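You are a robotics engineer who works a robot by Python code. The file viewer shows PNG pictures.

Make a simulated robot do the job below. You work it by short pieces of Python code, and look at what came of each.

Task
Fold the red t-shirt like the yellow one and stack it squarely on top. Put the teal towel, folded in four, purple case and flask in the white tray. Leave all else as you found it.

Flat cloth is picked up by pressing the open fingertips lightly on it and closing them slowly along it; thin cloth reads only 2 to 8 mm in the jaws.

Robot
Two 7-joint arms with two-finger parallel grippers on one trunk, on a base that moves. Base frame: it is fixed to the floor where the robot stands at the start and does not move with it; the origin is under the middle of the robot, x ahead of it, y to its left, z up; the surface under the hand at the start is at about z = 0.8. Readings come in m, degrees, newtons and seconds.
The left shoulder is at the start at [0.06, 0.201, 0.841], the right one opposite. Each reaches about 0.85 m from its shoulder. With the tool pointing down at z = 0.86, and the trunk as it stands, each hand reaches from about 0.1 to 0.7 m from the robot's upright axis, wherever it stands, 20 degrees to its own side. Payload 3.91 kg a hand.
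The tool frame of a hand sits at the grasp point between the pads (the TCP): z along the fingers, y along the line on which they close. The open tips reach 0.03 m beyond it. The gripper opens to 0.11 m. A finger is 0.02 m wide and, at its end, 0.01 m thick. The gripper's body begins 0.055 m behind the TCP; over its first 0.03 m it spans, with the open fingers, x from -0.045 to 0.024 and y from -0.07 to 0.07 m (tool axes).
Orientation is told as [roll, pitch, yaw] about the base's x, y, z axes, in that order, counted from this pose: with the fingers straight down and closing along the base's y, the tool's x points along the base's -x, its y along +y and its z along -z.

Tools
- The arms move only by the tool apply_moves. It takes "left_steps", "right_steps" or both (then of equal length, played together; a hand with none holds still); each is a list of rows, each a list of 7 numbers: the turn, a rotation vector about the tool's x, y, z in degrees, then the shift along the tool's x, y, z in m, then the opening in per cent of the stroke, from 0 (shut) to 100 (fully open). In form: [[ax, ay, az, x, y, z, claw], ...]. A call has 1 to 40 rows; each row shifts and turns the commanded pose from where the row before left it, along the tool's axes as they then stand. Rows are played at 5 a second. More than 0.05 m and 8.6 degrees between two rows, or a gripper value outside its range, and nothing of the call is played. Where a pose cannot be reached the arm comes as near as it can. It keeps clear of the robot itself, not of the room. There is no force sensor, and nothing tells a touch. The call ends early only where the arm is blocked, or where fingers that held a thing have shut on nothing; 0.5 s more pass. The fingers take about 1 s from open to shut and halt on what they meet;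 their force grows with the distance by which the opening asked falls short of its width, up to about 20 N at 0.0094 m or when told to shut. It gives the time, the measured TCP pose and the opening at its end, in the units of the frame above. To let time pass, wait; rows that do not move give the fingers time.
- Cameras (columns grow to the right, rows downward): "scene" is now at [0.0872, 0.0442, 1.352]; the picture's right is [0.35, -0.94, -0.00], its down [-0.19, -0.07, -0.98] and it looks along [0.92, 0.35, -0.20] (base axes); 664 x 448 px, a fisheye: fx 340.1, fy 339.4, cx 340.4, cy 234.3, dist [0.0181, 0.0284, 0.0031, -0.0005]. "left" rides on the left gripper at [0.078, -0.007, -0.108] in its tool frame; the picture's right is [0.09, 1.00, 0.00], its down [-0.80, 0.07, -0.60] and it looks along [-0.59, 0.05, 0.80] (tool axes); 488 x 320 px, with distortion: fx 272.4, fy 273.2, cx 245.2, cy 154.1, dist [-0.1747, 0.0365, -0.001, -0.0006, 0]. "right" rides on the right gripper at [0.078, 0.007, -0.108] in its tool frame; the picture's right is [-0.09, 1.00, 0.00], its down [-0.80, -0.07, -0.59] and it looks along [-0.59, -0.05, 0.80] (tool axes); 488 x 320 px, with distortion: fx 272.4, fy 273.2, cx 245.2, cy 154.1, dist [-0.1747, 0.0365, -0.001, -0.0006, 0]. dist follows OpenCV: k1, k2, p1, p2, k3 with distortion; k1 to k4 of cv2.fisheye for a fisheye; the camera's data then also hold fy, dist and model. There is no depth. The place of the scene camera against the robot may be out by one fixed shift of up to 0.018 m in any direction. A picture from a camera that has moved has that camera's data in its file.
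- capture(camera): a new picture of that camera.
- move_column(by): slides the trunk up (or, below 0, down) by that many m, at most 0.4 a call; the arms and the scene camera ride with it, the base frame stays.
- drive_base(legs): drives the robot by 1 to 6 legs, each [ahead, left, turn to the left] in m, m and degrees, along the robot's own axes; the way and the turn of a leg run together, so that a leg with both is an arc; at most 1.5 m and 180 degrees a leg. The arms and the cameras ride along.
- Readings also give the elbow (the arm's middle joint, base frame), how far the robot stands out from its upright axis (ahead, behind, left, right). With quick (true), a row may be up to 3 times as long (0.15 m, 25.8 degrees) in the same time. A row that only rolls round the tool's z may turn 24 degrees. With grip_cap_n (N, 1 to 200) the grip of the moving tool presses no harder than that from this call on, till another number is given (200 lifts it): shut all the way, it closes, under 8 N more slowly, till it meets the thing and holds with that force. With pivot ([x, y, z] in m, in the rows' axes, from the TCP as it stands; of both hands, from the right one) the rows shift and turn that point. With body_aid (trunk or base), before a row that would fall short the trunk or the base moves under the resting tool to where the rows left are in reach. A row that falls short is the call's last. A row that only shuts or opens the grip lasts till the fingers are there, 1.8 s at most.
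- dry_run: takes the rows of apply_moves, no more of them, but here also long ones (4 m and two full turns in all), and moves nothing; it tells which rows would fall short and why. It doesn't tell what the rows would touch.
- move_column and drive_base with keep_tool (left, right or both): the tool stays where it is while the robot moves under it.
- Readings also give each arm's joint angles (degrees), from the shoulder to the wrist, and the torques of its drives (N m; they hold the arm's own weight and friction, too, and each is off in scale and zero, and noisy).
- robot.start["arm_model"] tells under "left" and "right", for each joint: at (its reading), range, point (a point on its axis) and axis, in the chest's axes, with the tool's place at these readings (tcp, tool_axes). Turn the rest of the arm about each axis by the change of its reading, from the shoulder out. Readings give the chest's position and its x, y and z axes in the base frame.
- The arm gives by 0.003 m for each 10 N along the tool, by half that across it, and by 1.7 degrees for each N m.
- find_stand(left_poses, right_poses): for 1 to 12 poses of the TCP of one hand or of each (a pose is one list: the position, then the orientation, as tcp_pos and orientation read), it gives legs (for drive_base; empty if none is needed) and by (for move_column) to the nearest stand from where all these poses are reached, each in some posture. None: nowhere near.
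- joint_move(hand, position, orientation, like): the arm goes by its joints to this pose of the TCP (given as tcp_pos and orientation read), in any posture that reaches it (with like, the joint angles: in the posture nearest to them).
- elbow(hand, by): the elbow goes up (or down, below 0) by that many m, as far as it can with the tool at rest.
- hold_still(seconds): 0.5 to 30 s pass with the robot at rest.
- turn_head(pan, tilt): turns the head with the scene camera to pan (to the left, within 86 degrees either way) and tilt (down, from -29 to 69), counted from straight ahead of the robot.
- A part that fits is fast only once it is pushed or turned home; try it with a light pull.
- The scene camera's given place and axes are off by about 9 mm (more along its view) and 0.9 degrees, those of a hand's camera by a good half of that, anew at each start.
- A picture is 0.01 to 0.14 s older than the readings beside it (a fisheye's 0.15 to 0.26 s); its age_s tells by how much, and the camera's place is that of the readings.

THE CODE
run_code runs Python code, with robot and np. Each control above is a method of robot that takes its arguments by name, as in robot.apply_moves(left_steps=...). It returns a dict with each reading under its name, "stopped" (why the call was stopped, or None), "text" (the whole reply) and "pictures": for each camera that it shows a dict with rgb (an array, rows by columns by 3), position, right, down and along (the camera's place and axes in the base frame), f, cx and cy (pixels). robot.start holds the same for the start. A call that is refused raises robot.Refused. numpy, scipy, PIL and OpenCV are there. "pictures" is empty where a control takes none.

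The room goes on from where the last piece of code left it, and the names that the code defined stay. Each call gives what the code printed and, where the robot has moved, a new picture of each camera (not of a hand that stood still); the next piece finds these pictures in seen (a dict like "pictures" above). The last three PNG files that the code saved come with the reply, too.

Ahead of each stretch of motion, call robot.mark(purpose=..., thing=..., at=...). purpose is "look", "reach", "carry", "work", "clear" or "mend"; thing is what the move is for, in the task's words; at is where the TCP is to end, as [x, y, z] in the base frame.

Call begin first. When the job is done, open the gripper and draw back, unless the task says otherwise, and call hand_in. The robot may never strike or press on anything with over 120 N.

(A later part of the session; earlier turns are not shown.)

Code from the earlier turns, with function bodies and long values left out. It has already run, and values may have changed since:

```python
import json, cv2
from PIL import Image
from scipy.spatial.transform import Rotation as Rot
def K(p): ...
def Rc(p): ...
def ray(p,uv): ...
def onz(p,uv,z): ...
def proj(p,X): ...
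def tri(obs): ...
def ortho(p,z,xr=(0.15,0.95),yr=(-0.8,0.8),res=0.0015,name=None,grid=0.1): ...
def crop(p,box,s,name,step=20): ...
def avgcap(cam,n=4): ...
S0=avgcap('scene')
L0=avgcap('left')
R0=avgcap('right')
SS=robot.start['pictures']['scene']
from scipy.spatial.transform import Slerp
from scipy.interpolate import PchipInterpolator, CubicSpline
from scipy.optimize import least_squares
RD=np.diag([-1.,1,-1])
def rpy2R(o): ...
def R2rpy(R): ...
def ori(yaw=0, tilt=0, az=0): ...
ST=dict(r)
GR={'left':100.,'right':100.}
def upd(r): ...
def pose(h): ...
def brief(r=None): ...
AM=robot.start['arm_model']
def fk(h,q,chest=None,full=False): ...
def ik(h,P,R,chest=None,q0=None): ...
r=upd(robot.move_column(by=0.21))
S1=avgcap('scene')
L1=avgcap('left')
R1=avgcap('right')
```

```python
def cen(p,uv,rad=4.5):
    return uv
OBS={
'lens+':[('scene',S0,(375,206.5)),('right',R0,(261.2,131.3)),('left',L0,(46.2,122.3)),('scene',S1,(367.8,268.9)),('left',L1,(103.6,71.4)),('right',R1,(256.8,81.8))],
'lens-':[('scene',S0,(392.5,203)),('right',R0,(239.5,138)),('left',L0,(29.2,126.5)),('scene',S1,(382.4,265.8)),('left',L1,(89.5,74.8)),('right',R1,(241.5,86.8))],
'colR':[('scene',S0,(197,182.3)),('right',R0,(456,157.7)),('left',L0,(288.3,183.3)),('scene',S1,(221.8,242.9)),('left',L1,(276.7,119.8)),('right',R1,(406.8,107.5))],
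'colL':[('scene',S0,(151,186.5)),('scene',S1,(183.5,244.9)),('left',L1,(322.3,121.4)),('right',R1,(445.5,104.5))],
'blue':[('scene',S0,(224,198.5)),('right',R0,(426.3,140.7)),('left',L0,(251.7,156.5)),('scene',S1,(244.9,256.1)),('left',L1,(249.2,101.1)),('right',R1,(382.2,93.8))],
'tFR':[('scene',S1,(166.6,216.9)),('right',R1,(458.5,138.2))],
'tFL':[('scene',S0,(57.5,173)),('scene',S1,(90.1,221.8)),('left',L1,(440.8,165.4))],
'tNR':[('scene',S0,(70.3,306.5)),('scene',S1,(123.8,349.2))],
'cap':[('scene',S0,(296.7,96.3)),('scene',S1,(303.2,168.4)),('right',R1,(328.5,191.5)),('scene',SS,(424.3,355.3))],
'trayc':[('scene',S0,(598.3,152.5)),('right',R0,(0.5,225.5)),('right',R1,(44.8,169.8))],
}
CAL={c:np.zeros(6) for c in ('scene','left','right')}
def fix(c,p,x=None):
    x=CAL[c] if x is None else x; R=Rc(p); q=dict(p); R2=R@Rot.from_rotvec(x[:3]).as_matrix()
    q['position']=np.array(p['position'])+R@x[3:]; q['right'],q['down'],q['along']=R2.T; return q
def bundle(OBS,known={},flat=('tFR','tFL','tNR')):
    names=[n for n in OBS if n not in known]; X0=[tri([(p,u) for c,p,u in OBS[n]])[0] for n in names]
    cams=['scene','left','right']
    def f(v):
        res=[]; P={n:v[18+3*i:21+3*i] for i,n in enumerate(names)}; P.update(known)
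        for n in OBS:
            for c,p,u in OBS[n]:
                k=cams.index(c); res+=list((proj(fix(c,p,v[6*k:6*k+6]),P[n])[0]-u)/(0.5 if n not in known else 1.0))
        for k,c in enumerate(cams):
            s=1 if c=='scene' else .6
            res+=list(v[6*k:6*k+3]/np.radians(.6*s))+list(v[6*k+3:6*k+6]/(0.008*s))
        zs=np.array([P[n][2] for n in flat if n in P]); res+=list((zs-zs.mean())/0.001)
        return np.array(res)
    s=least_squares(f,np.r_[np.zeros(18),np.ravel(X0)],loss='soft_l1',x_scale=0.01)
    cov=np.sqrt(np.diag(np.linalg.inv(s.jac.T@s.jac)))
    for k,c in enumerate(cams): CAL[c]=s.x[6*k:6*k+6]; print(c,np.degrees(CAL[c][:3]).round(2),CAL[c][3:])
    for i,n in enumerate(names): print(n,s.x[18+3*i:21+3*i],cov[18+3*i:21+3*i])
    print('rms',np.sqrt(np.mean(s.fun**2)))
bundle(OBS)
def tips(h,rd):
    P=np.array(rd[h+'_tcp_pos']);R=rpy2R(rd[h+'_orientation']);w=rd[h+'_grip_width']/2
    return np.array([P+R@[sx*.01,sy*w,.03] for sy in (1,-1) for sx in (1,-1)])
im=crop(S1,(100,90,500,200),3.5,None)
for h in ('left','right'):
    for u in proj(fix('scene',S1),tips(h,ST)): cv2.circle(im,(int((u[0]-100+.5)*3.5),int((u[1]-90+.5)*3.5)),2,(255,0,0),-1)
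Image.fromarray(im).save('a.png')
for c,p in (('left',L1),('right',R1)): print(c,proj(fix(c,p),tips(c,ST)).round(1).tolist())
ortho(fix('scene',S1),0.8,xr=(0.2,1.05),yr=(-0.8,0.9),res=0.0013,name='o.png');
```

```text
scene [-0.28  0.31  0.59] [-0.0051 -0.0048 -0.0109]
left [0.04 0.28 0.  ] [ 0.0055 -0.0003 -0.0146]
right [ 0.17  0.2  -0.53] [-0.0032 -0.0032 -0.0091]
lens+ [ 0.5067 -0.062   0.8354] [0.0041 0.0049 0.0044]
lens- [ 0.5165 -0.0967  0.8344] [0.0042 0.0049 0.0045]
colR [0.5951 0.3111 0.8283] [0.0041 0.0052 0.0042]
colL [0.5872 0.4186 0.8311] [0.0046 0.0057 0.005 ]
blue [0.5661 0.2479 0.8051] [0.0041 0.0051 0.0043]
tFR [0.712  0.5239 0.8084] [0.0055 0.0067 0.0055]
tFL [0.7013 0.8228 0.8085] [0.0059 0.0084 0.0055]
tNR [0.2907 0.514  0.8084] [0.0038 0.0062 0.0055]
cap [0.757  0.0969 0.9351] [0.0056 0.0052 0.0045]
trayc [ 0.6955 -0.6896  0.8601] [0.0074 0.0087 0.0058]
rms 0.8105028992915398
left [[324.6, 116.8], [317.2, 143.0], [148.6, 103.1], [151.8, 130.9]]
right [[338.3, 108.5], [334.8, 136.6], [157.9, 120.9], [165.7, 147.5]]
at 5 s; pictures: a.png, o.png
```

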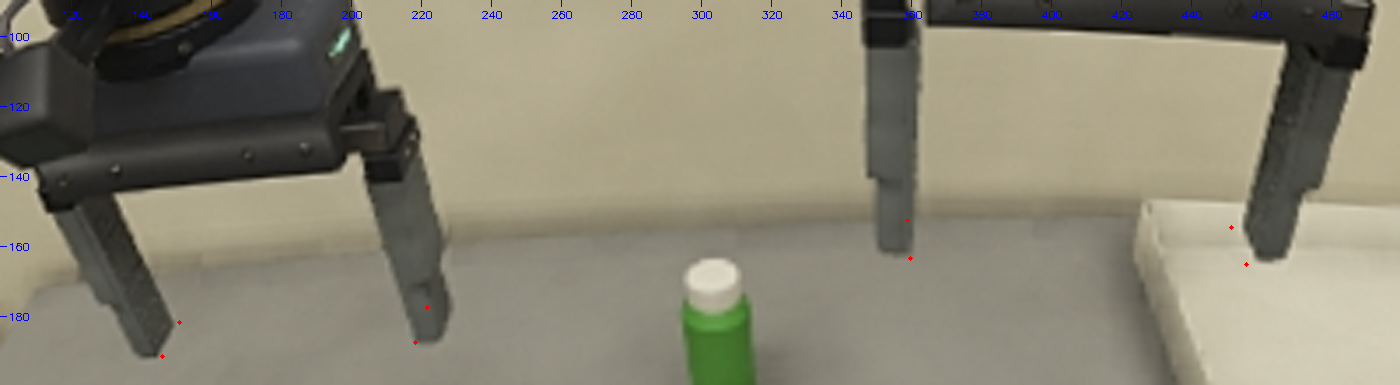

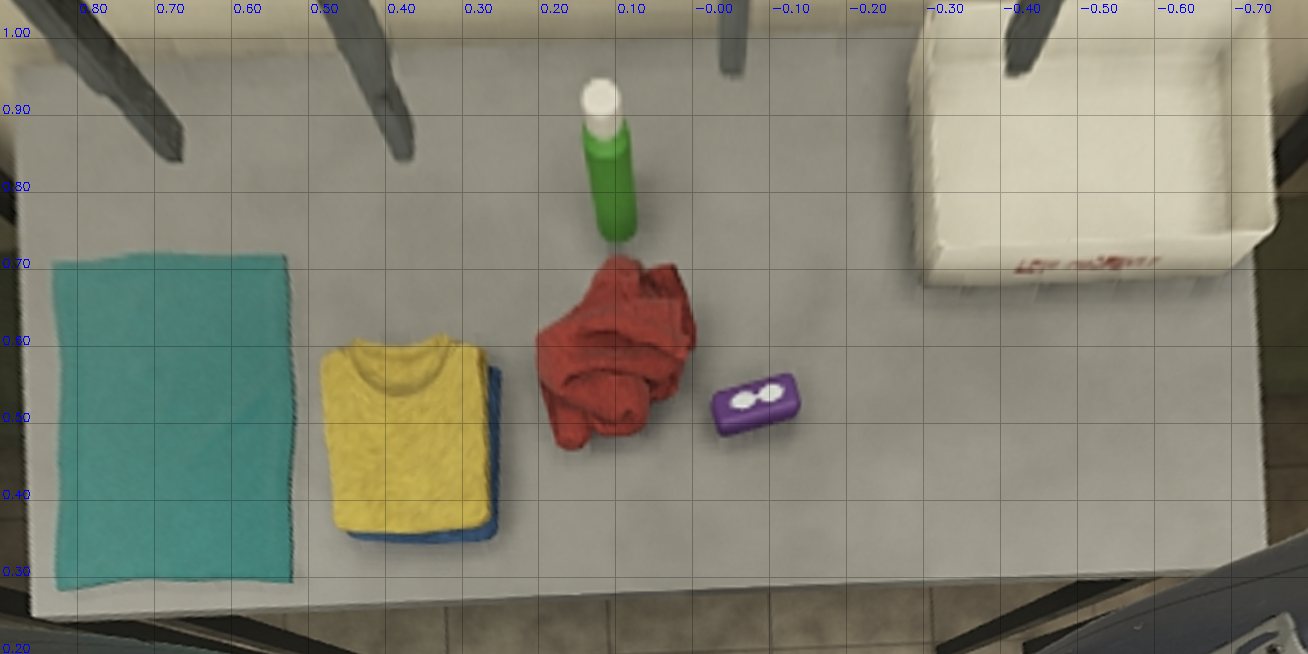

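```python
TL=tips('left',ST); TR=tips('right',ST); KN={}
for i,(ul,ur) in enumerate(zip([(332.5,112.5),(325,138),(147.5,97),(149.5,123)],[(343,103.5),(339.5,131),(152.5,117.5),(159.5,143)])):
    OBS['fl%d'%i]=[('left',L1,ul)]; KN['fl%d'%i]=TL[i]; OBS['fr%d'%i]=[('right',R1,ur)]; KN['fr%d'%i]=TR[i]
OBS['fl0'].append(('scene',S1,(144.5,191)));OBS['fl1'].append(('scene',S1,(148.5,182)));OBS['fl2'].append(('scene',S1,(219,187)))
OBS['fr0'].append(('scene',S1,(359.5,161.5)));OBS['fr2'].append(('scene',S1,(459,163.5)));OBS['fr3'].append(('scene',S1,(455.3,155)))
bundle(OBS,KN)
def cap(c,n=3): return fix(c,avgcap(c,n))
def W(p=None,R=None,g=None,t=None): return dict(p=p,R=R,g=g,t=t)
def plan(ways,v=0.2,w=35.,start=None):
    # ways: {hand:[W,...]} with equally many waypoints; smooth path through them, eased at both ends
    hs=list(ways); n=len(ways[hs[0]]); D={}
    for h in hs:
        p,R=pose(h) if start is None else start[h]; P=[p];RR=[R];G=[GR[h]]
        for x in ways[h]:
            P.append(P[-1] if x['p'] is None else np.array(x['p'],float)); RR.append(RR[-1] if x['R'] is None else x['R']); G.append(G[-1] if x['g'] is None else x['g'])
        D[h]=(np.array(P),RR,np.array(G,float))
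    dt=[]
    for i in range(n):
        t=0.2
        for h in hs:
            P,RR,G=D[h]; t=max(t,np.linalg.norm(P[i+1]-P[i])/v,np.degrees(Rot.from_matrix(RR[i].T@RR[i+1]).magnitude())/w,ways[h][i]['t'] or 0)
        dt.append(t)
    T=np.r_[0,np.cumsum(dt)]
    for extra in range(60):
        e=min(0.4,T[-1]/2); N=int(np.ceil((T[-1]+e)*5))+extra; tt=np.linspace(0,T[-1]+e,N+1); TT=T[-1]+e
        s=np.where(tt<e,tt**2/(2*e),np.where(tt>TT-e,T[-1]-(TT-tt)**2/(2*e),tt-e/2)).clip(0,T[-1])
        out={};poses={};ok=True
        for h in hs:
            P,RR,G=D[h]; p=PchipInterpolator(T,P)(s); R=Slerp(T,Rot.from_matrix(np.array(RR)))(s).as_matrix(); g=np.interp(s,T,G)
            rows=[]
            for i in range(N):
                rv=np.degrees(Rot.from_matrix(R[i].T@R[i+1]).as_rotvec()); d=R[i].T@(p[i+1]-p[i])
                if np.linalg.norm(rv)>8.5 or np.linalg.norm(d)>0.0495: ok=False
                rows.append([*map(float,rv),*map(float,d),float(np.clip(g[i+1],0,100))])
            out[h]=rows; poses[h]=(p,R)
        if ok: return out,poses
    raise Exception('no plan')
def dry(out):
    N=len(next(iter(out.values())))
    if N>40:
        o2={}
        for h,rows in out.items():
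            k=int(np.ceil(N/40)); nr=[]
            for i in range(0,N,k):
                R=np.eye(3);d=np.zeros(3)
                for x in rows[i:i+k]: d=d+R@np.array(x[3:6]); R=R@Rot.from_rotvec(np.radians(x[:3])).as_matrix()
                nr.append([*map(float,np.degrees(Rot.from_matrix(R).as_rotvec())),*map(float,d),x[6]])
            o2[h]=nr
        out=o2
    return robot.dry_run(**{h+'_steps':x for h,x in out.items()})
def play(out,**kw):
    N=len(next(iter(out.values()))); k=int(np.ceil(N/40)); m=int(np.ceil(N/k))
    for i in range(0,N,m):
        r=upd(robot.apply_moves(**{h+'_steps':x[i:i+m] for h,x in out.items()},**kw))
        for h,x in out.items(): GR[h]=x[i:i+m][-1][6]
        if r['stopped']: print('STOPPED',r['stopped']); print(r['text']); break
    return r
def go(v=0.2,w=35.,kw={},**ways):
    out,_=plan(ways,v,w); return play(out,**kw)
def grip(n=1,kw={},**g):
    return play({h:[[0,0,0,0,0,0,float(GR[h]+(x-GR[h])*(i+1)/n)] for i in range(n)] for h,x in g.items()},**kw)
out,ps=plan({'right':[W([0.45,-0.08,1.0],ori(-75,10,-75),70)]}); print(len(out['right'])); print(dry(out))
```

```text
scene [-0.2   0.33  0.53] [-0.006  -0.005  -0.0031]
left [ 0.14  0.55 -0.04] [ 0.0026  0.0021 -0.0052]
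right [ 0.12  0.3  -0.63] [-0.0029 -0.0014 -0.0002]
lens+ [ 0.514  -0.0616  0.829 ] [0.0016 0.001  0.0018]
lens- [ 0.524  -0.0963  0.8277] [0.0017 0.001  0.0018]
colR [0.6008 0.3111 0.8231] [0.0024 0.0018 0.0022]
colL [0.5932 0.4193 0.8252] [0.0032 0.0029 0.0035]
blue [0.5718 0.2479 0.8001] [0.0021 0.0013 0.0021]
tFR [0.7177 0.5245 0.803 ] [0.0045 0.0044 0.0044]
tFL [0.7064 0.8235 0.8031] [0.005  0.0064 0.0044]
tNR [0.2962 0.514  0.803 ] [0.0025 0.0041 0.0044]
cap [0.7639 0.0981 0.9296] [0.0046 0.0018 0.0033]
trayc [ 0.7046 -0.6902  0.8536] [0.0062 0.007  0.0046]
rms 1.005317634304724
13
{'stopped': None, 'text': 'every row is in reach', 'every row is in reach': '', 'pictures': {}}
at 5 s; pictures: scene
```

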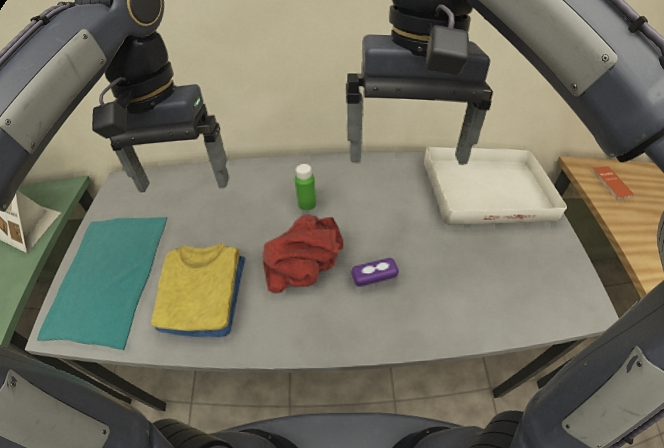

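```python
robot.mark(purpose="reach", thing="purple case", at=[0.519,-0.079,0.836])
r=upd(robot.drive_base(legs=[[0.08,-0.09,0]])); brief(r)
Rcase=ori(-74,12,-74)
out,ps=plan({'right':[W([0.515,-0.066,0.93],Rcase,72)]},v=0.22,w=40); d=dry(out); print(d['text'])
if 'every row' in d['text']:
    r=play(out); brief(r)
```

```text
left [0.4717, 0.1272, 1.2439] [-0.1, 0.1, 0.2] w 0.11 q [-15.0, 7.3, 6.6, 74.6, -20.1, 104.8, 17.6]
right [0.4514, -0.1611, 1.294] [0.0, 0.2, 0.0] w 0.11 q [-36.4, 18.4, 8.0, 61.2, -18.3, 113.9, 38.9]
t 6.1 base [0.0799, -0.0891, 0.0] chest [0.0826, -0.0886, 1.0506]
every row is in reach
left [0.471, 0.1283, 1.2441] [-0.1, 0.0, 0.2] w 0.11 q [-15.0, 7.2, 6.6, 74.6, -20.1, 104.9, 17.6]
right [0.5141, -0.0662, 0.9306] [0.0, -11.9, -73.9] w 0.0793 q [-44.4, 48.7, -10.3, 91.8, -22.6, 58.8, 124.9]
t 9.7 base [0.0798, -0.089, 0.0] chest [0.0825, -0.0878, 1.0506]
at 10 s; pictures: scene, right, left
```

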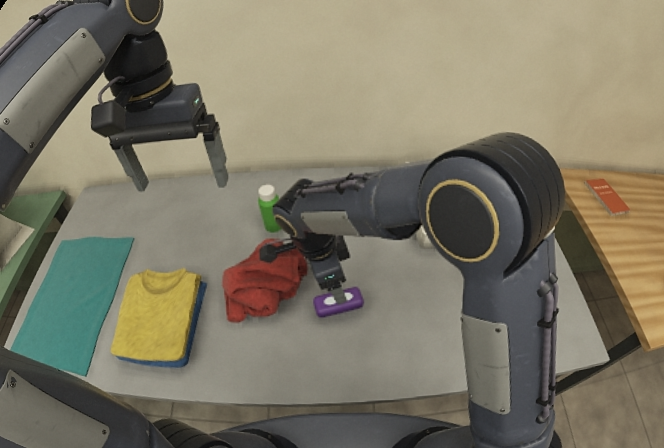

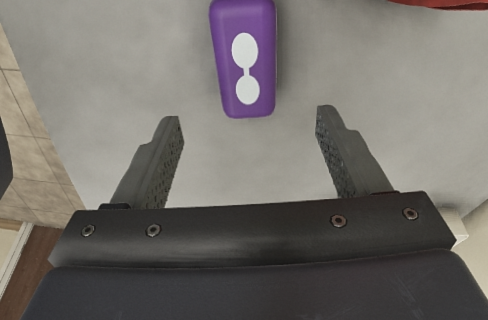

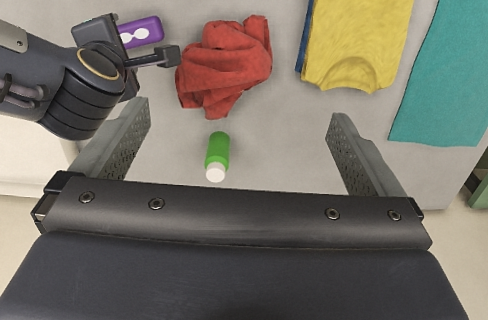

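```python
R2=avgcap('right'); L2=avgcap('left'); S2=avgcap('scene')
m=(R2['rgb'].min(2)>170).astype(np.uint8); m[:,:220]=0; m[:,275:]=0; m[110:]=0; m[:25]=0
m=cv2.morphologyEx(m,cv2.MORPH_OPEN,cv2.getStructuringElement(cv2.MORPH_ELLIPSE,(9,9)))
n,lab,st,ce=cv2.connectedComponentsWithStats(m); print(ce[1:],st[1:])
crop(L2,(100,0,488,200),3.4,'a.png'); crop(R2,(180,0,320,140),5,'b.png');
```

```text
[[244.2392  50.121 ]
 [247.0386  89.1506]] [[232  33  26  36 719]
 [236  75  23  29 518]]
at 10 s; pictures: a.png, b.png
```

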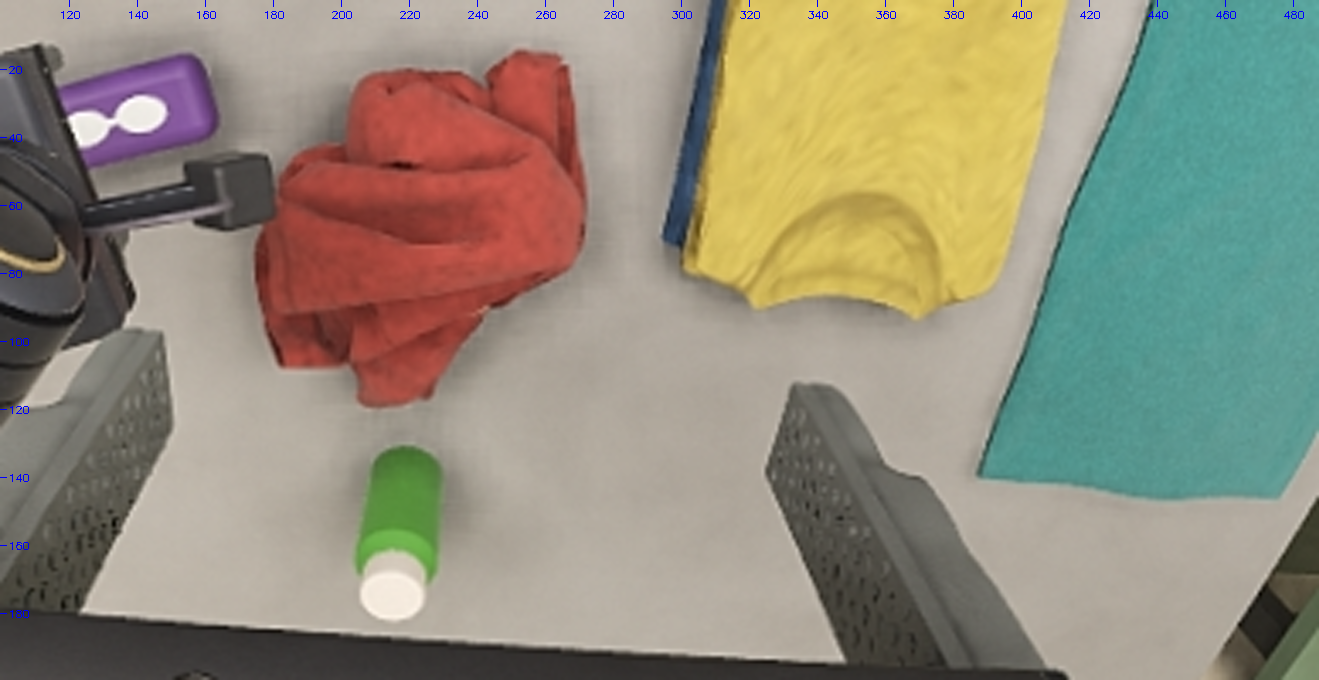

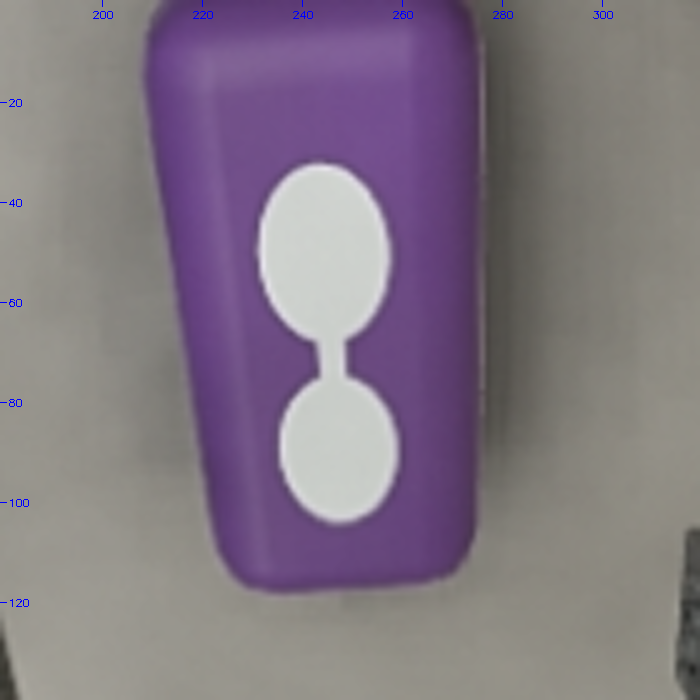

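```python
OBS['lens+']+=[('right',R2,(244.3,51)),('left',L2,(141,33))]; OBS['lens-'].append(('right',R2,(247,89.7)))
OBS['cap'].append(('left',L2,(214.8,174))); OBS['tFR'].append(('left',L2,(387,139.7))); OBS['tFL'].append(('left',L2,(475.7,145.5)))
OBS['colR'].append(('left',L2,(321.7,90.3))); OBS['colL'].append(('left',L2,(369.3,93.3))); OBS['blue'].append(('left',L2,(294.5,70.7)))
bundle(OBS,KN)
c=onz(fix('right',R2),[(244.3,51),(247,89.7)],0.829); print(c); cc=c.mean(0)
r=go(right=[W([cc[0],cc[1]+0.002,0.838],Rcase)],v=0.12); brief(r)
r=grip(right=0,kw=dict(grip_cap_n=15)); brief(r)
Rput=ori(-8,12,-8)
out,ps=plan({'right':[W([0.53,-0.12,0.93]),W([0.72,-0.49,0.95],Rput),W([0.775,-0.545,0.90])]}); print(dry(out)['text'])
```

```text
scene [-0.32  0.5   0.66] [-0.0075 -0.0056 -0.0031]
left [0.24 0.37 0.1 ] [ 0.003   0.0025 -0.0063]
right [ 0.3   0.15 -0.47] [-0.0023 -0.0012 -0.0002]
lens+ [ 0.5115 -0.0619  0.8308] [0.0005 0.0006 0.0013]
lens- [ 0.5209 -0.0965  0.8298] [0.0006 0.0008 0.0013]
colR [0.6003 0.3095 0.8231] [0.0018 0.0012 0.0019]
colL [0.5928 0.4171 0.8256] [0.0024 0.0022 0.003 ]
blue [0.5715 0.247  0.7998] [0.0016 0.0009 0.0018]
tFR [0.7187 0.5231 0.8017] [0.0035 0.0035 0.004 ]
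tFL [0.7082 0.8215 0.8019] [0.0041 0.0055 0.004 ]
tNR [0.2976 0.5148 0.8018] [0.0022 0.0037 0.004 ]
cap [0.7608 0.0965 0.93  ] [0.0031 0.0011 0.0027]
trayc [ 0.6995 -0.6891  0.8543] [0.0062 0.0074 0.005 ]
rms 0.9842835352877976
[[ 0.5117 -0.0629  0.829 ]
 [ 0.5209 -0.097   0.829 ]]
left [0.4709, 0.1285, 1.244] [-0.1, 0.0, 0.2] w 0.11 q [-15.0, 7.2, 6.6, 74.7, -20.1, 104.9, 17.6]
right [0.5163, -0.0784, 0.8377] [0.0, -11.9, -73.9] w 0.0793 q [-41.1, 58.5, -11.9, 94.7, -25.3, 45.4, 127.6]
t 11.4 base [0.0798, -0.089, 0.0] chest [0.0826, -0.0877, 1.0505]
left [0.471, 0.1284, 1.2441] [-0.1, 0.0, 0.2] w 0.11 q [-15.0, 7.2, 6.6, 74.7, -20.1, 104.8, 17.6]
right [0.5161, -0.0782, 0.8386] [-0.1, -12.1, -73.9] w 0.0497 q [-41.3, 58.6, -11.9, 94.7, -25.4, 45.6, 127.8]
t 13.1 base [0.0798, -0.089, 0.0] chest [0.0826, -0.0877, 1.0508]
every row is in reach
at 13 s; pictures: scene, right
```

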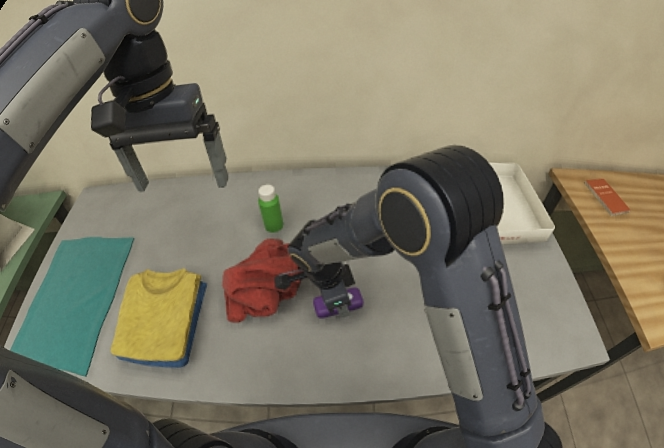

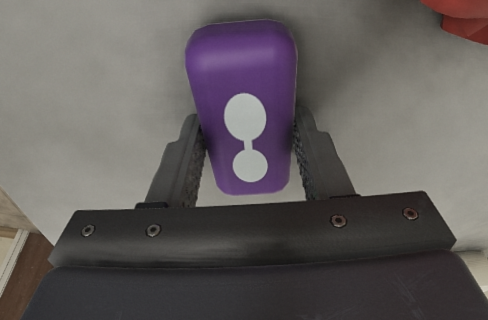

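```python
robot.mark(purpose="carry", thing="purple case", at=[0.775,-0.545,0.843])
r=play(out); brief(r)
R3=cap('right'); ortho(R3,0.855,xr=(0.6,1.05),yr=(-0.8,-0.25),res=0.0008,name='a.png',grid=0.05);
```

```text
left [0.4709, 0.1267, 1.2444] [0.0, 0.0, 0.2] w 0.11 q [-15.0, 7.0, 6.6, 74.8, -20.1, 104.9, 17.7]
right [0.7738, -0.5475, 0.9] [-0.1, -12.2, -8.1] w 0.0497 q [21.5, 68.6, 6.5, 19.5, -22.8, 73.3, -11.1]
t 17.3 base [0.0798, -0.089, 0.0] chest [0.0831, -0.0891, 1.0507]
at 17 s; pictures: scene, right, a.png
```

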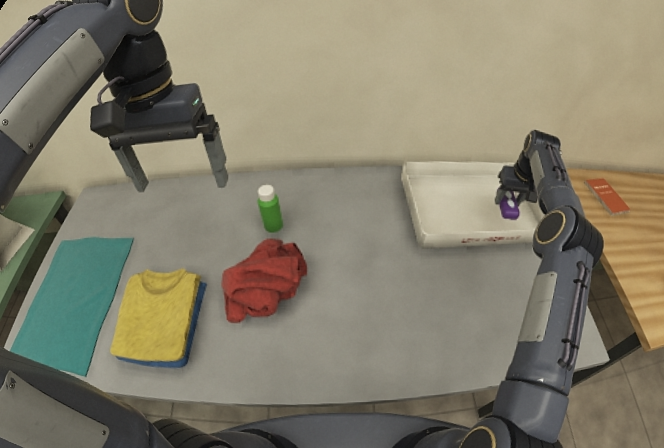

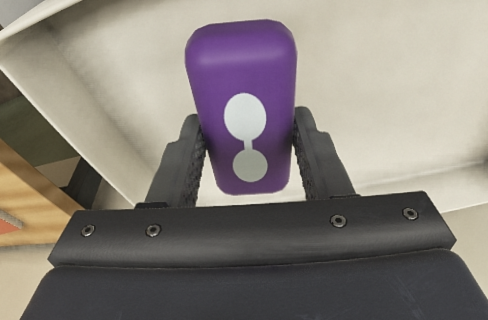

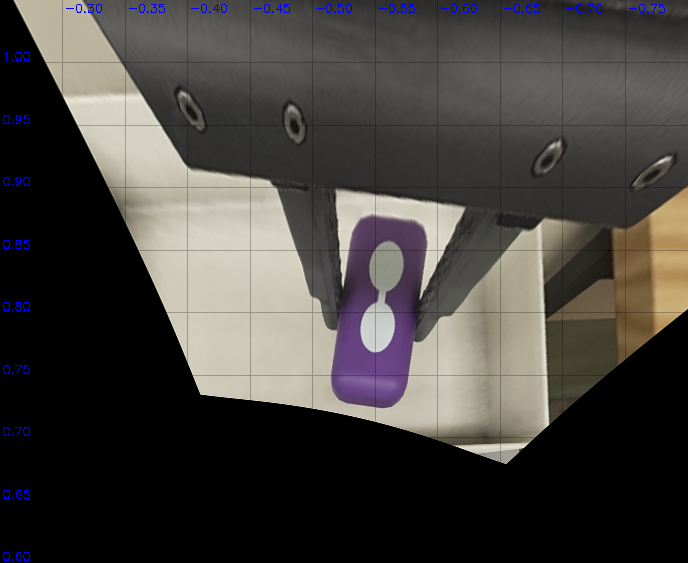

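```python
r=go(right=[W([0.773,-0.545,0.8435])],v=0.1); brief(r)
robot.mark(purpose="clear", thing="purple case", at=[0.76,-0.53,0.94])
grip(right=66)
robot.mark(purpose="reach", thing="flask", at=[0.761,0.097,0.892])
Rfl=ori(30,32,30); Pfl=np.array([0.761,0.097,0.892])
out,ps=plan({'right':[W([0.765,-0.54,0.93]),W([0.72,-0.25,0.99],ori(10,20,10),80),W(Pfl-0.085*Rfl[:,2],Rfl,85)]},v=0.23); d=dry(out); print(d['text'])
if 'every row' in d['text']:
    r=play(out); brief(r)
```

```text
left [0.4711, 0.1267, 1.2444] [0.0, 0.0, 0.2] w 0.11 q [-15.0, 7.1, 6.6, 74.8, -20.1, 104.9, 17.7]
right [0.7728, -0.5436, 0.8442] [-0.1, -12.2, -8.1] w 0.0497 q [23.0, 71.3, 6.0, 23.8, -22.8, 66.1, -10.1]
t 19.5 base [0.0798, -0.089, 0.0] chest [0.0832, -0.0891, 1.0507]
every row is in reach
left [0.4711, 0.1285, 1.2441] [-0.1, 0.0, 0.2] w 0.11 q [-15.0, 7.1, 6.6, 74.7, -20.1, 104.9, 17.6]
right [0.7212, 0.0735, 0.9653] [0.0, -31.9, 29.8] w 0.0946 q [-29.3, 66.8, 9.8, 53.4, -38.3, 43.3, 21.3]
t 25.8 base [0.0798, -0.089, 0.0] chest [0.0829, -0.0877, 1.0504]
at 26 s; pictures: scene, right
```

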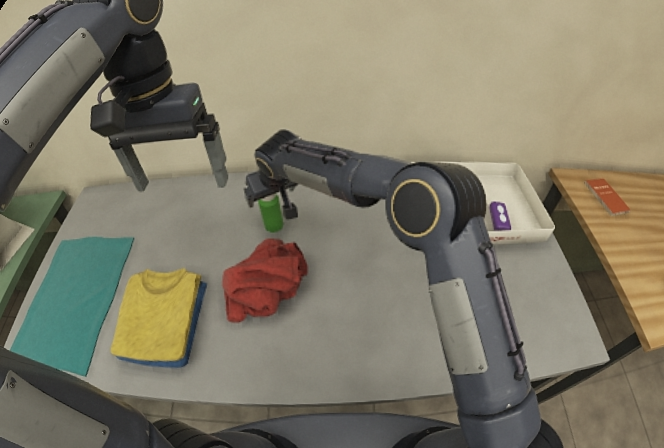

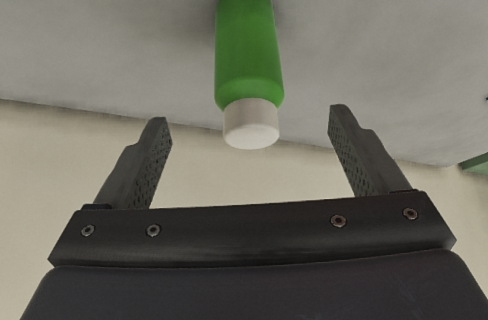

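```python
R4=cap('right')
X,e=tri([(fix(c,p),u) for c,p,u in OBS['cap'][:3]+OBS['cap'][4:]]+[(R4,(251.8,136.5))]); print(X,e, proj(R4,X))
Pfl=np.array([X[0],X[1],0.892])
r=go(right=[W(Pfl,Rfl)],v=0.12)
r=grip(right=0,kw=dict(grip_cap_n=200)); brief(r)
Rfp=ori(-26,32,-26)
out,ps=plan({'right':[W([0.745,0.06,0.985]),W([0.745,-0.25,1.01],ori(2,32,2)),W([0.77,-0.60,0.995],Rfp),W([0.775,-0.626,0.95])]}); print(dry(out)['text'])
```

```text
[0.7574 0.0958 0.9333] [0.0015743661903216957, 0.0005746293040946853, 0.001294784398224017, 0.0012419698719298316, 0.0022779216983464384] [[251.1736 133.1864]]
left [0.4711, 0.1285, 1.244] [-0.1, 0.0, 0.2] w 0.11 q [-15.0, 7.1, 6.6, 74.7, -20.1, 104.9, 17.6]
right [0.7576, 0.0967, 0.8924] [-0.1, -32.2, 30.3] w 0.0528 q [-28.0, 81.6, 10.4, 37.1, -37.5, 43.1, 16.1]
t 28.9 base [0.0798, -0.089, 0.0] chest [0.083, -0.0875, 1.0504]
every row is in reach
at 29 s; pictures: scene, right
```

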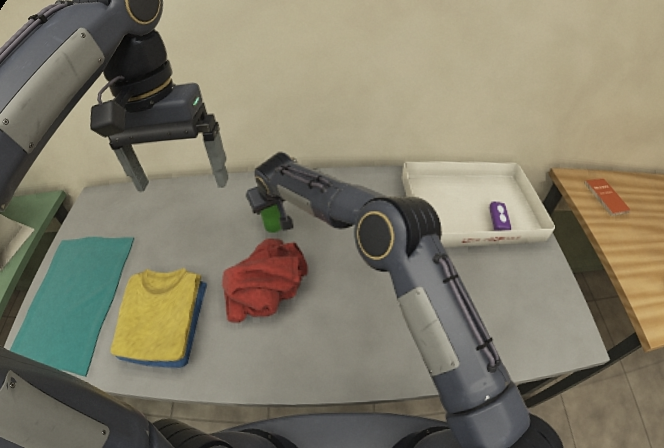

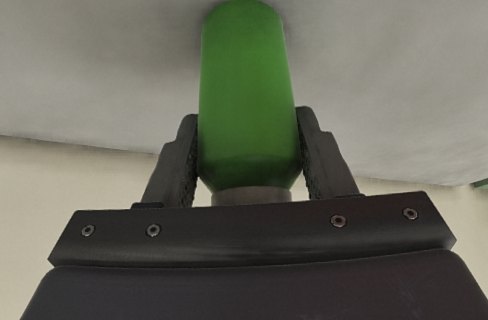

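```python
S=cap('scene'); print('case now',onz(S,[(500,214)],0.833))
robot.mark(purpose="carry", thing="flask", at=[0.775,-0.626,0.897])
out,ps=plan({'right':[W([0.745,0.06,0.985]),W([0.745,-0.25,1.01],ori(2,32,2)),W([0.77,-0.60,0.995],Rfp),W([0.775,-0.626,0.95],t=0.5),W([0.775,-0.626,0.8975],t=0.7)]},v=0.22); d=dry(out); print(d['text'])
if 'every row' in d['text']:
    r=play(out); brief(r)
```

```text
case now [[ 0.7677 -0.5421  0.833 ]]
every row is in reach
left [0.4708, 0.1267, 1.2445] [0.0, 0.0, 0.2] w 0.11 q [-15.0, 7.1, 6.6, 74.6, -20.1, 105.0, 17.6]
right [0.7754, -0.6283, 0.8965] [0.3, -31.8, -25.9] w 0.0528 q [27.0, 59.0, 1.2, 40.9, -23.1, 40.1, 6.3]
t 34.8 base [0.0798, -0.089, 0.0] chest [0.0828, -0.0891, 1.0502]
at 35 s; pictures: scene, right
```

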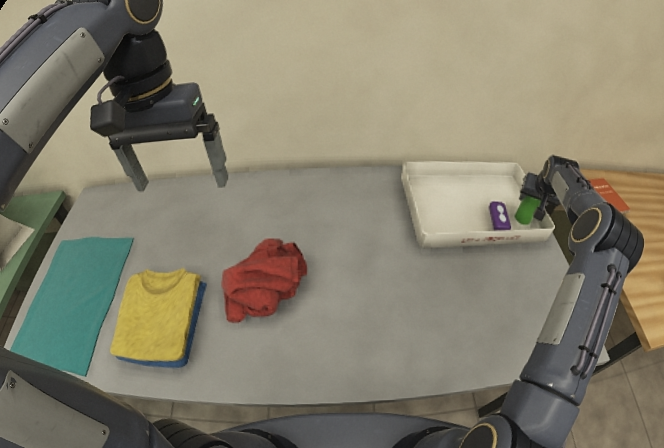

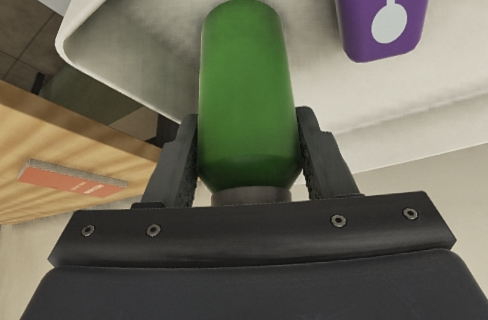

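```python
S5=cap('scene',8); L5=cap('left',8)
def enh(im,lo=1,hi=99.5):
    a=im.astype(float); m=(a[...,0]>a[...,1]*1.4)&(a[...,0]>40); g=a[...,0]*0.6+a[...,1]*0.8+a[...,2]*0.3
    l,h=np.percentile(g[m],[lo,hi]); o=np.clip((g-l)/(h-l),0,1)[...,None]*np.array([255,215,200])
    o[~m]=a[~m]*0.7; return o.astype(np.uint8)
def ecrop(p,box,s,name=None,step=10):
    x0,y0,x1,y1=box; im=enh(cv2.resize(np.ascontiguousarray(p['rgb'][y0:y1,x0:x1]),None,fx=s,fy=s,interpolation=cv2.INTER_CUBIC))
    for x in range((x0//step+1)*step,x1,step):
        c=int((x-x0+.5)*s); cv2.line(im,(c,0),(c,6),(0,255,255),1); cv2.putText(im,str(x),(c-10,18),0,0.35,(0,255,255),1)
    for y in range((y0//step+1)*step,y1,step):
        c=int((y-y0+.5)*s); cv2.line(im,(0,c),(6,c),(0,255,255),1); cv2.putText(im,str(y),(8,c+4),0,0.35,(0,255,255),1)
    if name: Image.fromarray(im).save(name)
    return im
Image.fromarray(np.hstack([ecrop(S5,(215,230,315,330),7),ecrop(S0,(240,140,350,240),7)])).save('a.png')
Image.fromarray(np.hstack([ecrop(L5,(168,8,280,125),6.5),ecrop(R1,(275,40,375,157),6.5)])).save('b.png')
Image.fromarray(np.hstack([ecrop(R0,(288,85,420,205),5.5),ecrop(SS,(350,328,465,448),5.5)])).save('c.png')
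```

```text
at 35 s; pictures: a.png, b.png, c.png
```

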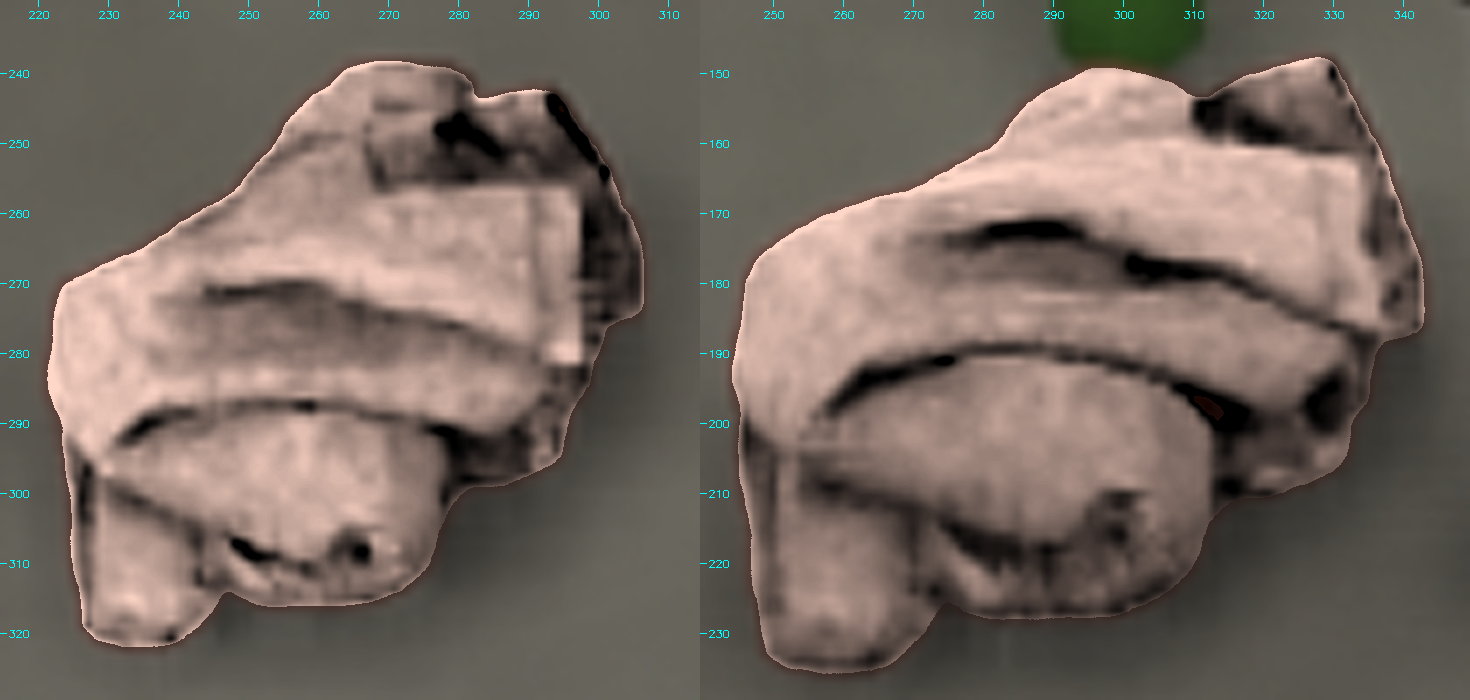

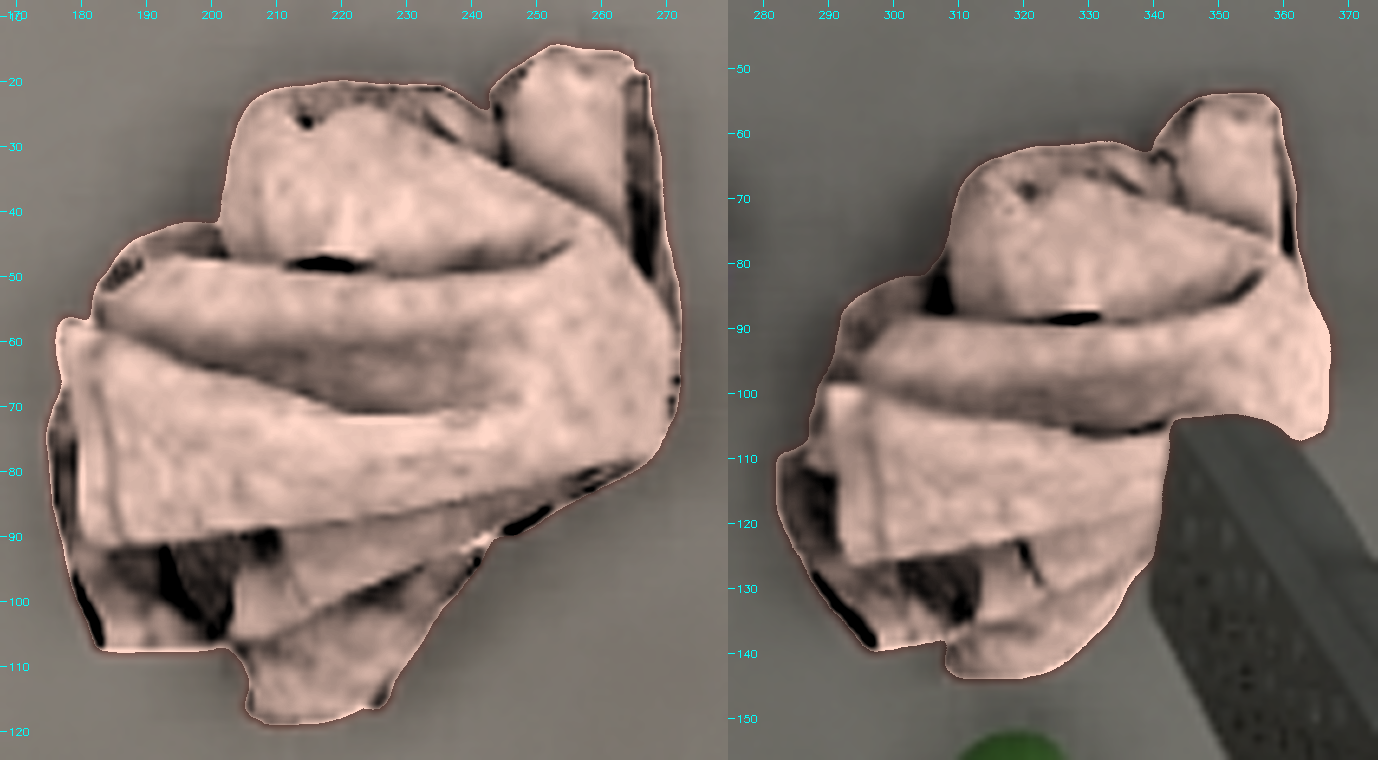

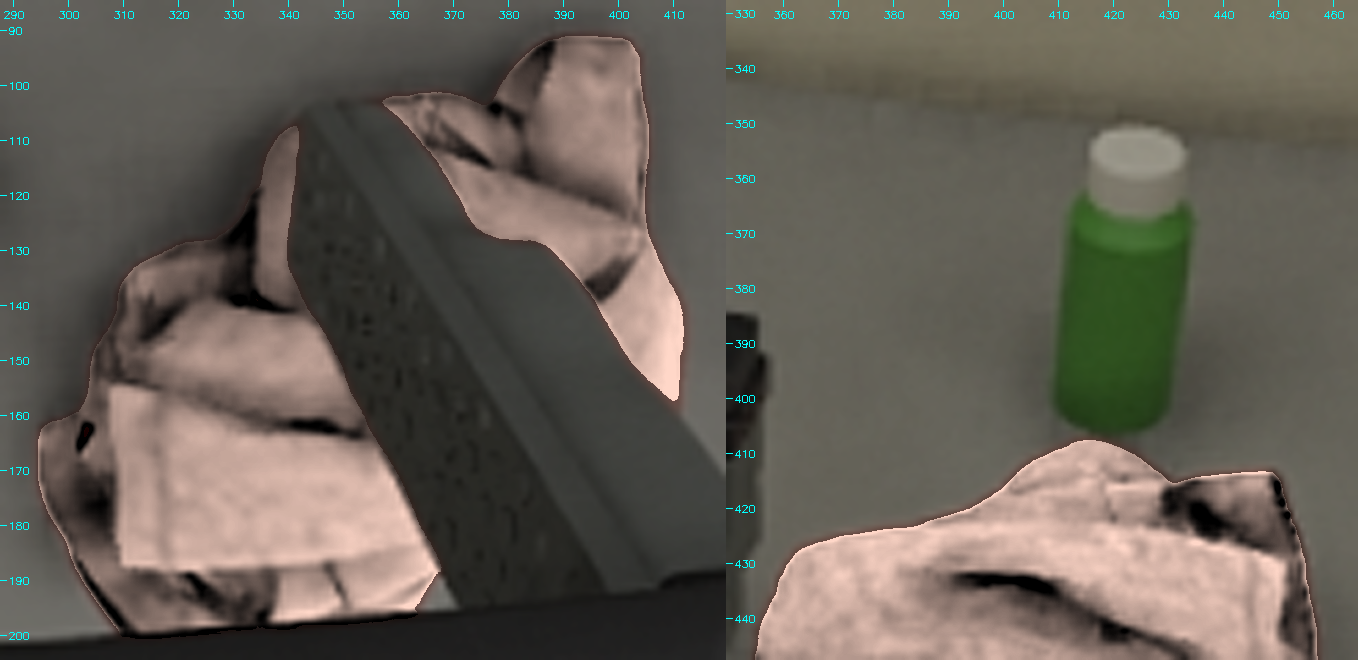

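```python
F=lambda c,p: fix(c,p)
s0,r1,r0=F('scene',S0),F('right',R1),F('right',R0)
print('A',tri([(S5,(297.3,256.5)),(s0,(333.5,162.5)),(L5,(180.3,91)),(r1,(293,126)),(r0,(310.3,187))]))
print('B',tri([(S5,(297.5,281.5)),(s0,(336,186.5)),(L5,(177,57.5)),(r1,(290,98.7)),(r0,(308,155))]))
print('far corner',tri([(S5,(293,242.5)),(s0,(329.5,148)),(L5,(183,107)),(r1,(297,139))]))
print('right corner',tri([(S5,(306,274)),(s0,(342.5,186)),(r1,(282,109.5)),(r0,(294.7,162))]))
print('dark',tri([(S5,(258,287.5)),(s0,(285,189.5)),(L5,(218,48)),(r1,(327,88.5))]))
print('dimple',tri([(S5,(266,308)),(L5,(214.5,26)),(r1,(321,69))]))
print('cuff2',tri([(S5,(268,253.5)),(L5,(211.5,95)),(r1,(321,125))]))
```

```text
A (array([0.6169, 0.0154, 0.8513]), [0.0013228124583343653, 0.0006034054213851048, 0.0006335689987407193, 0.0009871701883734276, 0.0015862079823861681])
B (array([0.5509, 0.0098, 0.8457]), [0.0005049592911704588, 0.0008104714784081022, 0.0006202106826161692, 0.0006698364013663904, 0.0008522891597008935])
far corner (array([0.6433, 0.0235, 0.8692]), [0.0010724318659371596, 0.0007242234976099914, 0.0005035437945337902, 0.00015021465390092903])
right corner (array([ 0.5984, -0.0036,  0.8025]), [0.0007231986914954319, 0.0003827267074025985, 0.0008824268287127238, 0.0002324125954897612])
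dark (array([0.5218, 0.0922, 0.8664]), [0.0007818125940233427, 0.01005533666626678, 0.004234516125065231, 0.006630191814646982])
dimple (array([0.49  , 0.0778, 0.8338]), [0.0005588311100272227, 0.0005396593511520998, 0.0004895629317143974])
cuff2 (array([0.613 , 0.0797, 0.8665]), [0.0015156687399761177, 0.0013431967107139825, 0.0021057056022246662])
at 35 s; pictures: none, as the robot has not moved
```

```python
robot.mark(purpose="clear", thing="flask", at=[0.73,-0.606,0.975])
grip(n=2,right=68)
p,R=pose('right')
robot.mark(purpose="reach", thing="red t-shirt", at=[0.585,0.025,0.86])
Rg=ori(85,25,85)
out,ps=plan({'right':[W(p-0.085*R[:,2],t=0.7),W([0.63,-0.36,1.02],ori(25,20,25)),W([0.58,-0.035,0.925],Rg,45)]},v=0.22,w=40); d=dry(out); print(d['text'])
if 'every row' in d['text']:
    r=play(out); brief(r)
    R6=cap('right',5); ecrop(R6,(100,0,420,210),4,'a.png',20)
```

```text
every row is in reach
left [0.4711, 0.1278, 1.2442] [-0.1, 0.0, 0.2] w 0.11 q [-15.0, 7.1, 6.6, 74.7, -20.1, 104.9, 17.6]
right [0.5817, -0.0339, 0.9239] [0.1, -24.9, 84.8] w 0.0497 q [-0.9, 53.4, 33.6, 88.2, -33.5, 44.5, -39.1]
t 41.8 base [0.0798, -0.089, 0.0] chest [0.0828, -0.0882, 1.0506]
at 42 s; pictures: scene, right, a.png
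```

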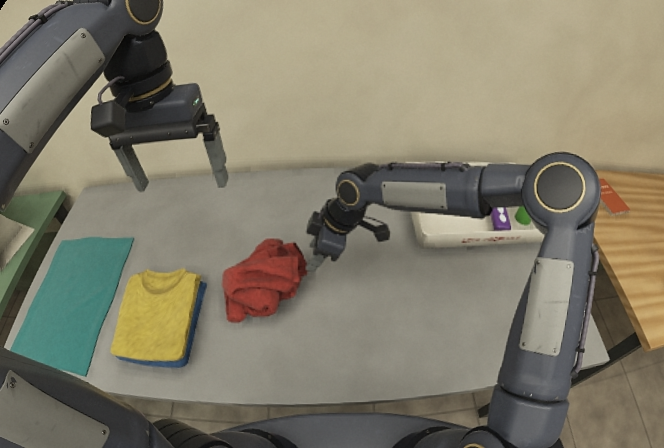

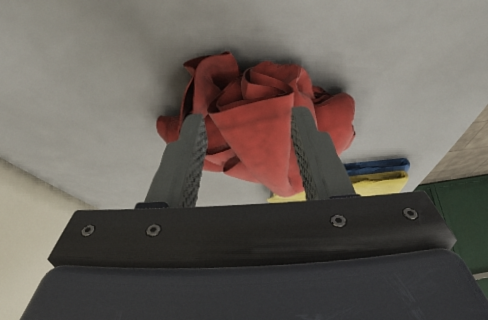

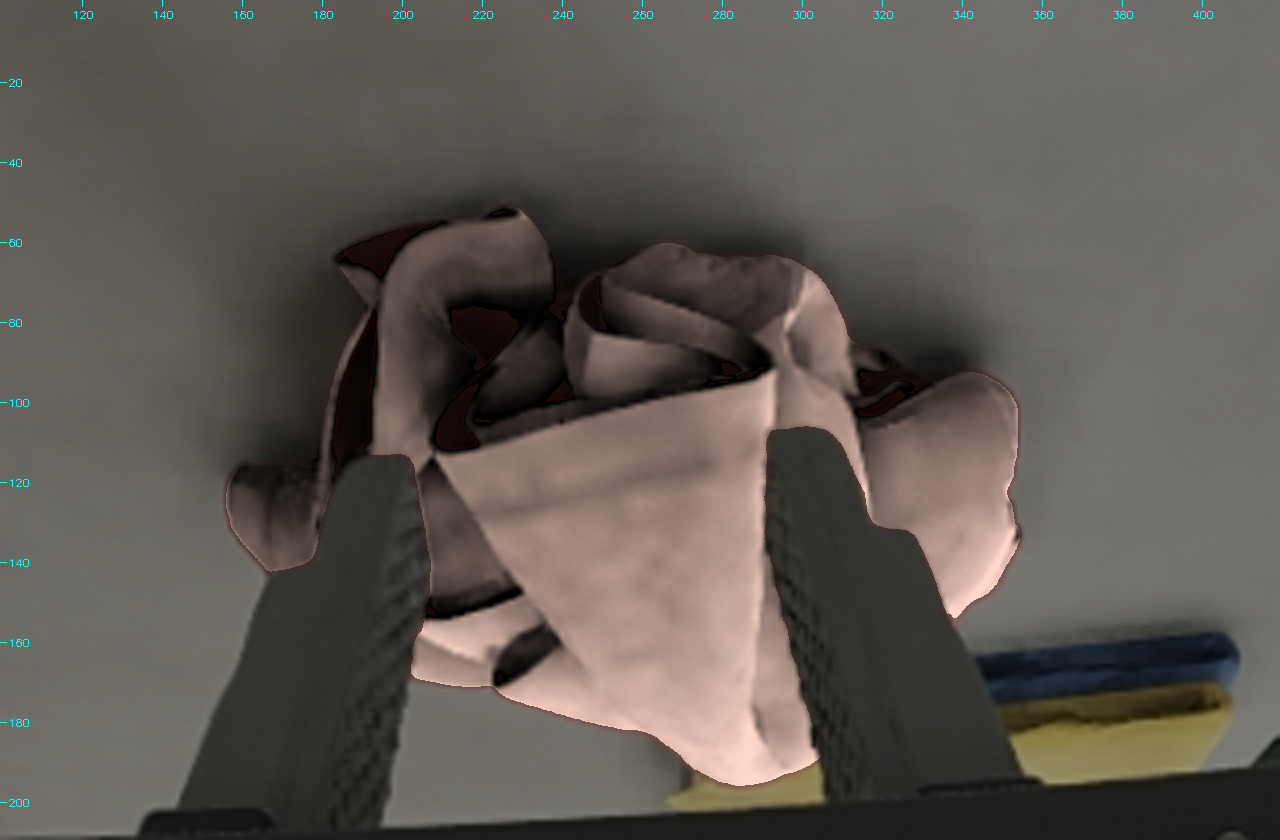

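```python
R6=cap('right',12)
def gcrop(p,box,s,name=None,step=10,gam=0.55):
    q=dict(p); a=p['rgb'].astype(float)/255; q['rgb']=(np.clip(a*1.15,0,1)**gam*255).astype(np.uint8)
    return crop(q,box,s,name,step)
gcrop(R6,(170,40,320,150),9,'a.png')
a=R6['rgb'][40:150,170:320,0].astype(float); a=cv2.resize(a,None,fx=9,fy=9,interpolation=cv2.INTER_CUBIC); a=np.log(np.clip(a,8,255)); a=(a-a.min())/(a.max()-a.min())
Image.fromarray((a*255).astype(np.uint8)).save('b.png')
print(proj(R6,[[0.6169,0.0154,0.8513],[0.5509,0.0098,0.8457],[0.6433,0.0235,0.8692],[0.5984,-0.0036,0.8025],[0.613,0.0797,0.8665]]))
```

```text
[[210.3886 107.4249]
 [292.5939  86.175 ]
 [180.8096 135.7323]
 [228.0781  44.7174]
 [231.8776 160.5794]]
at 42 s; pictures: a.png, b.png
```

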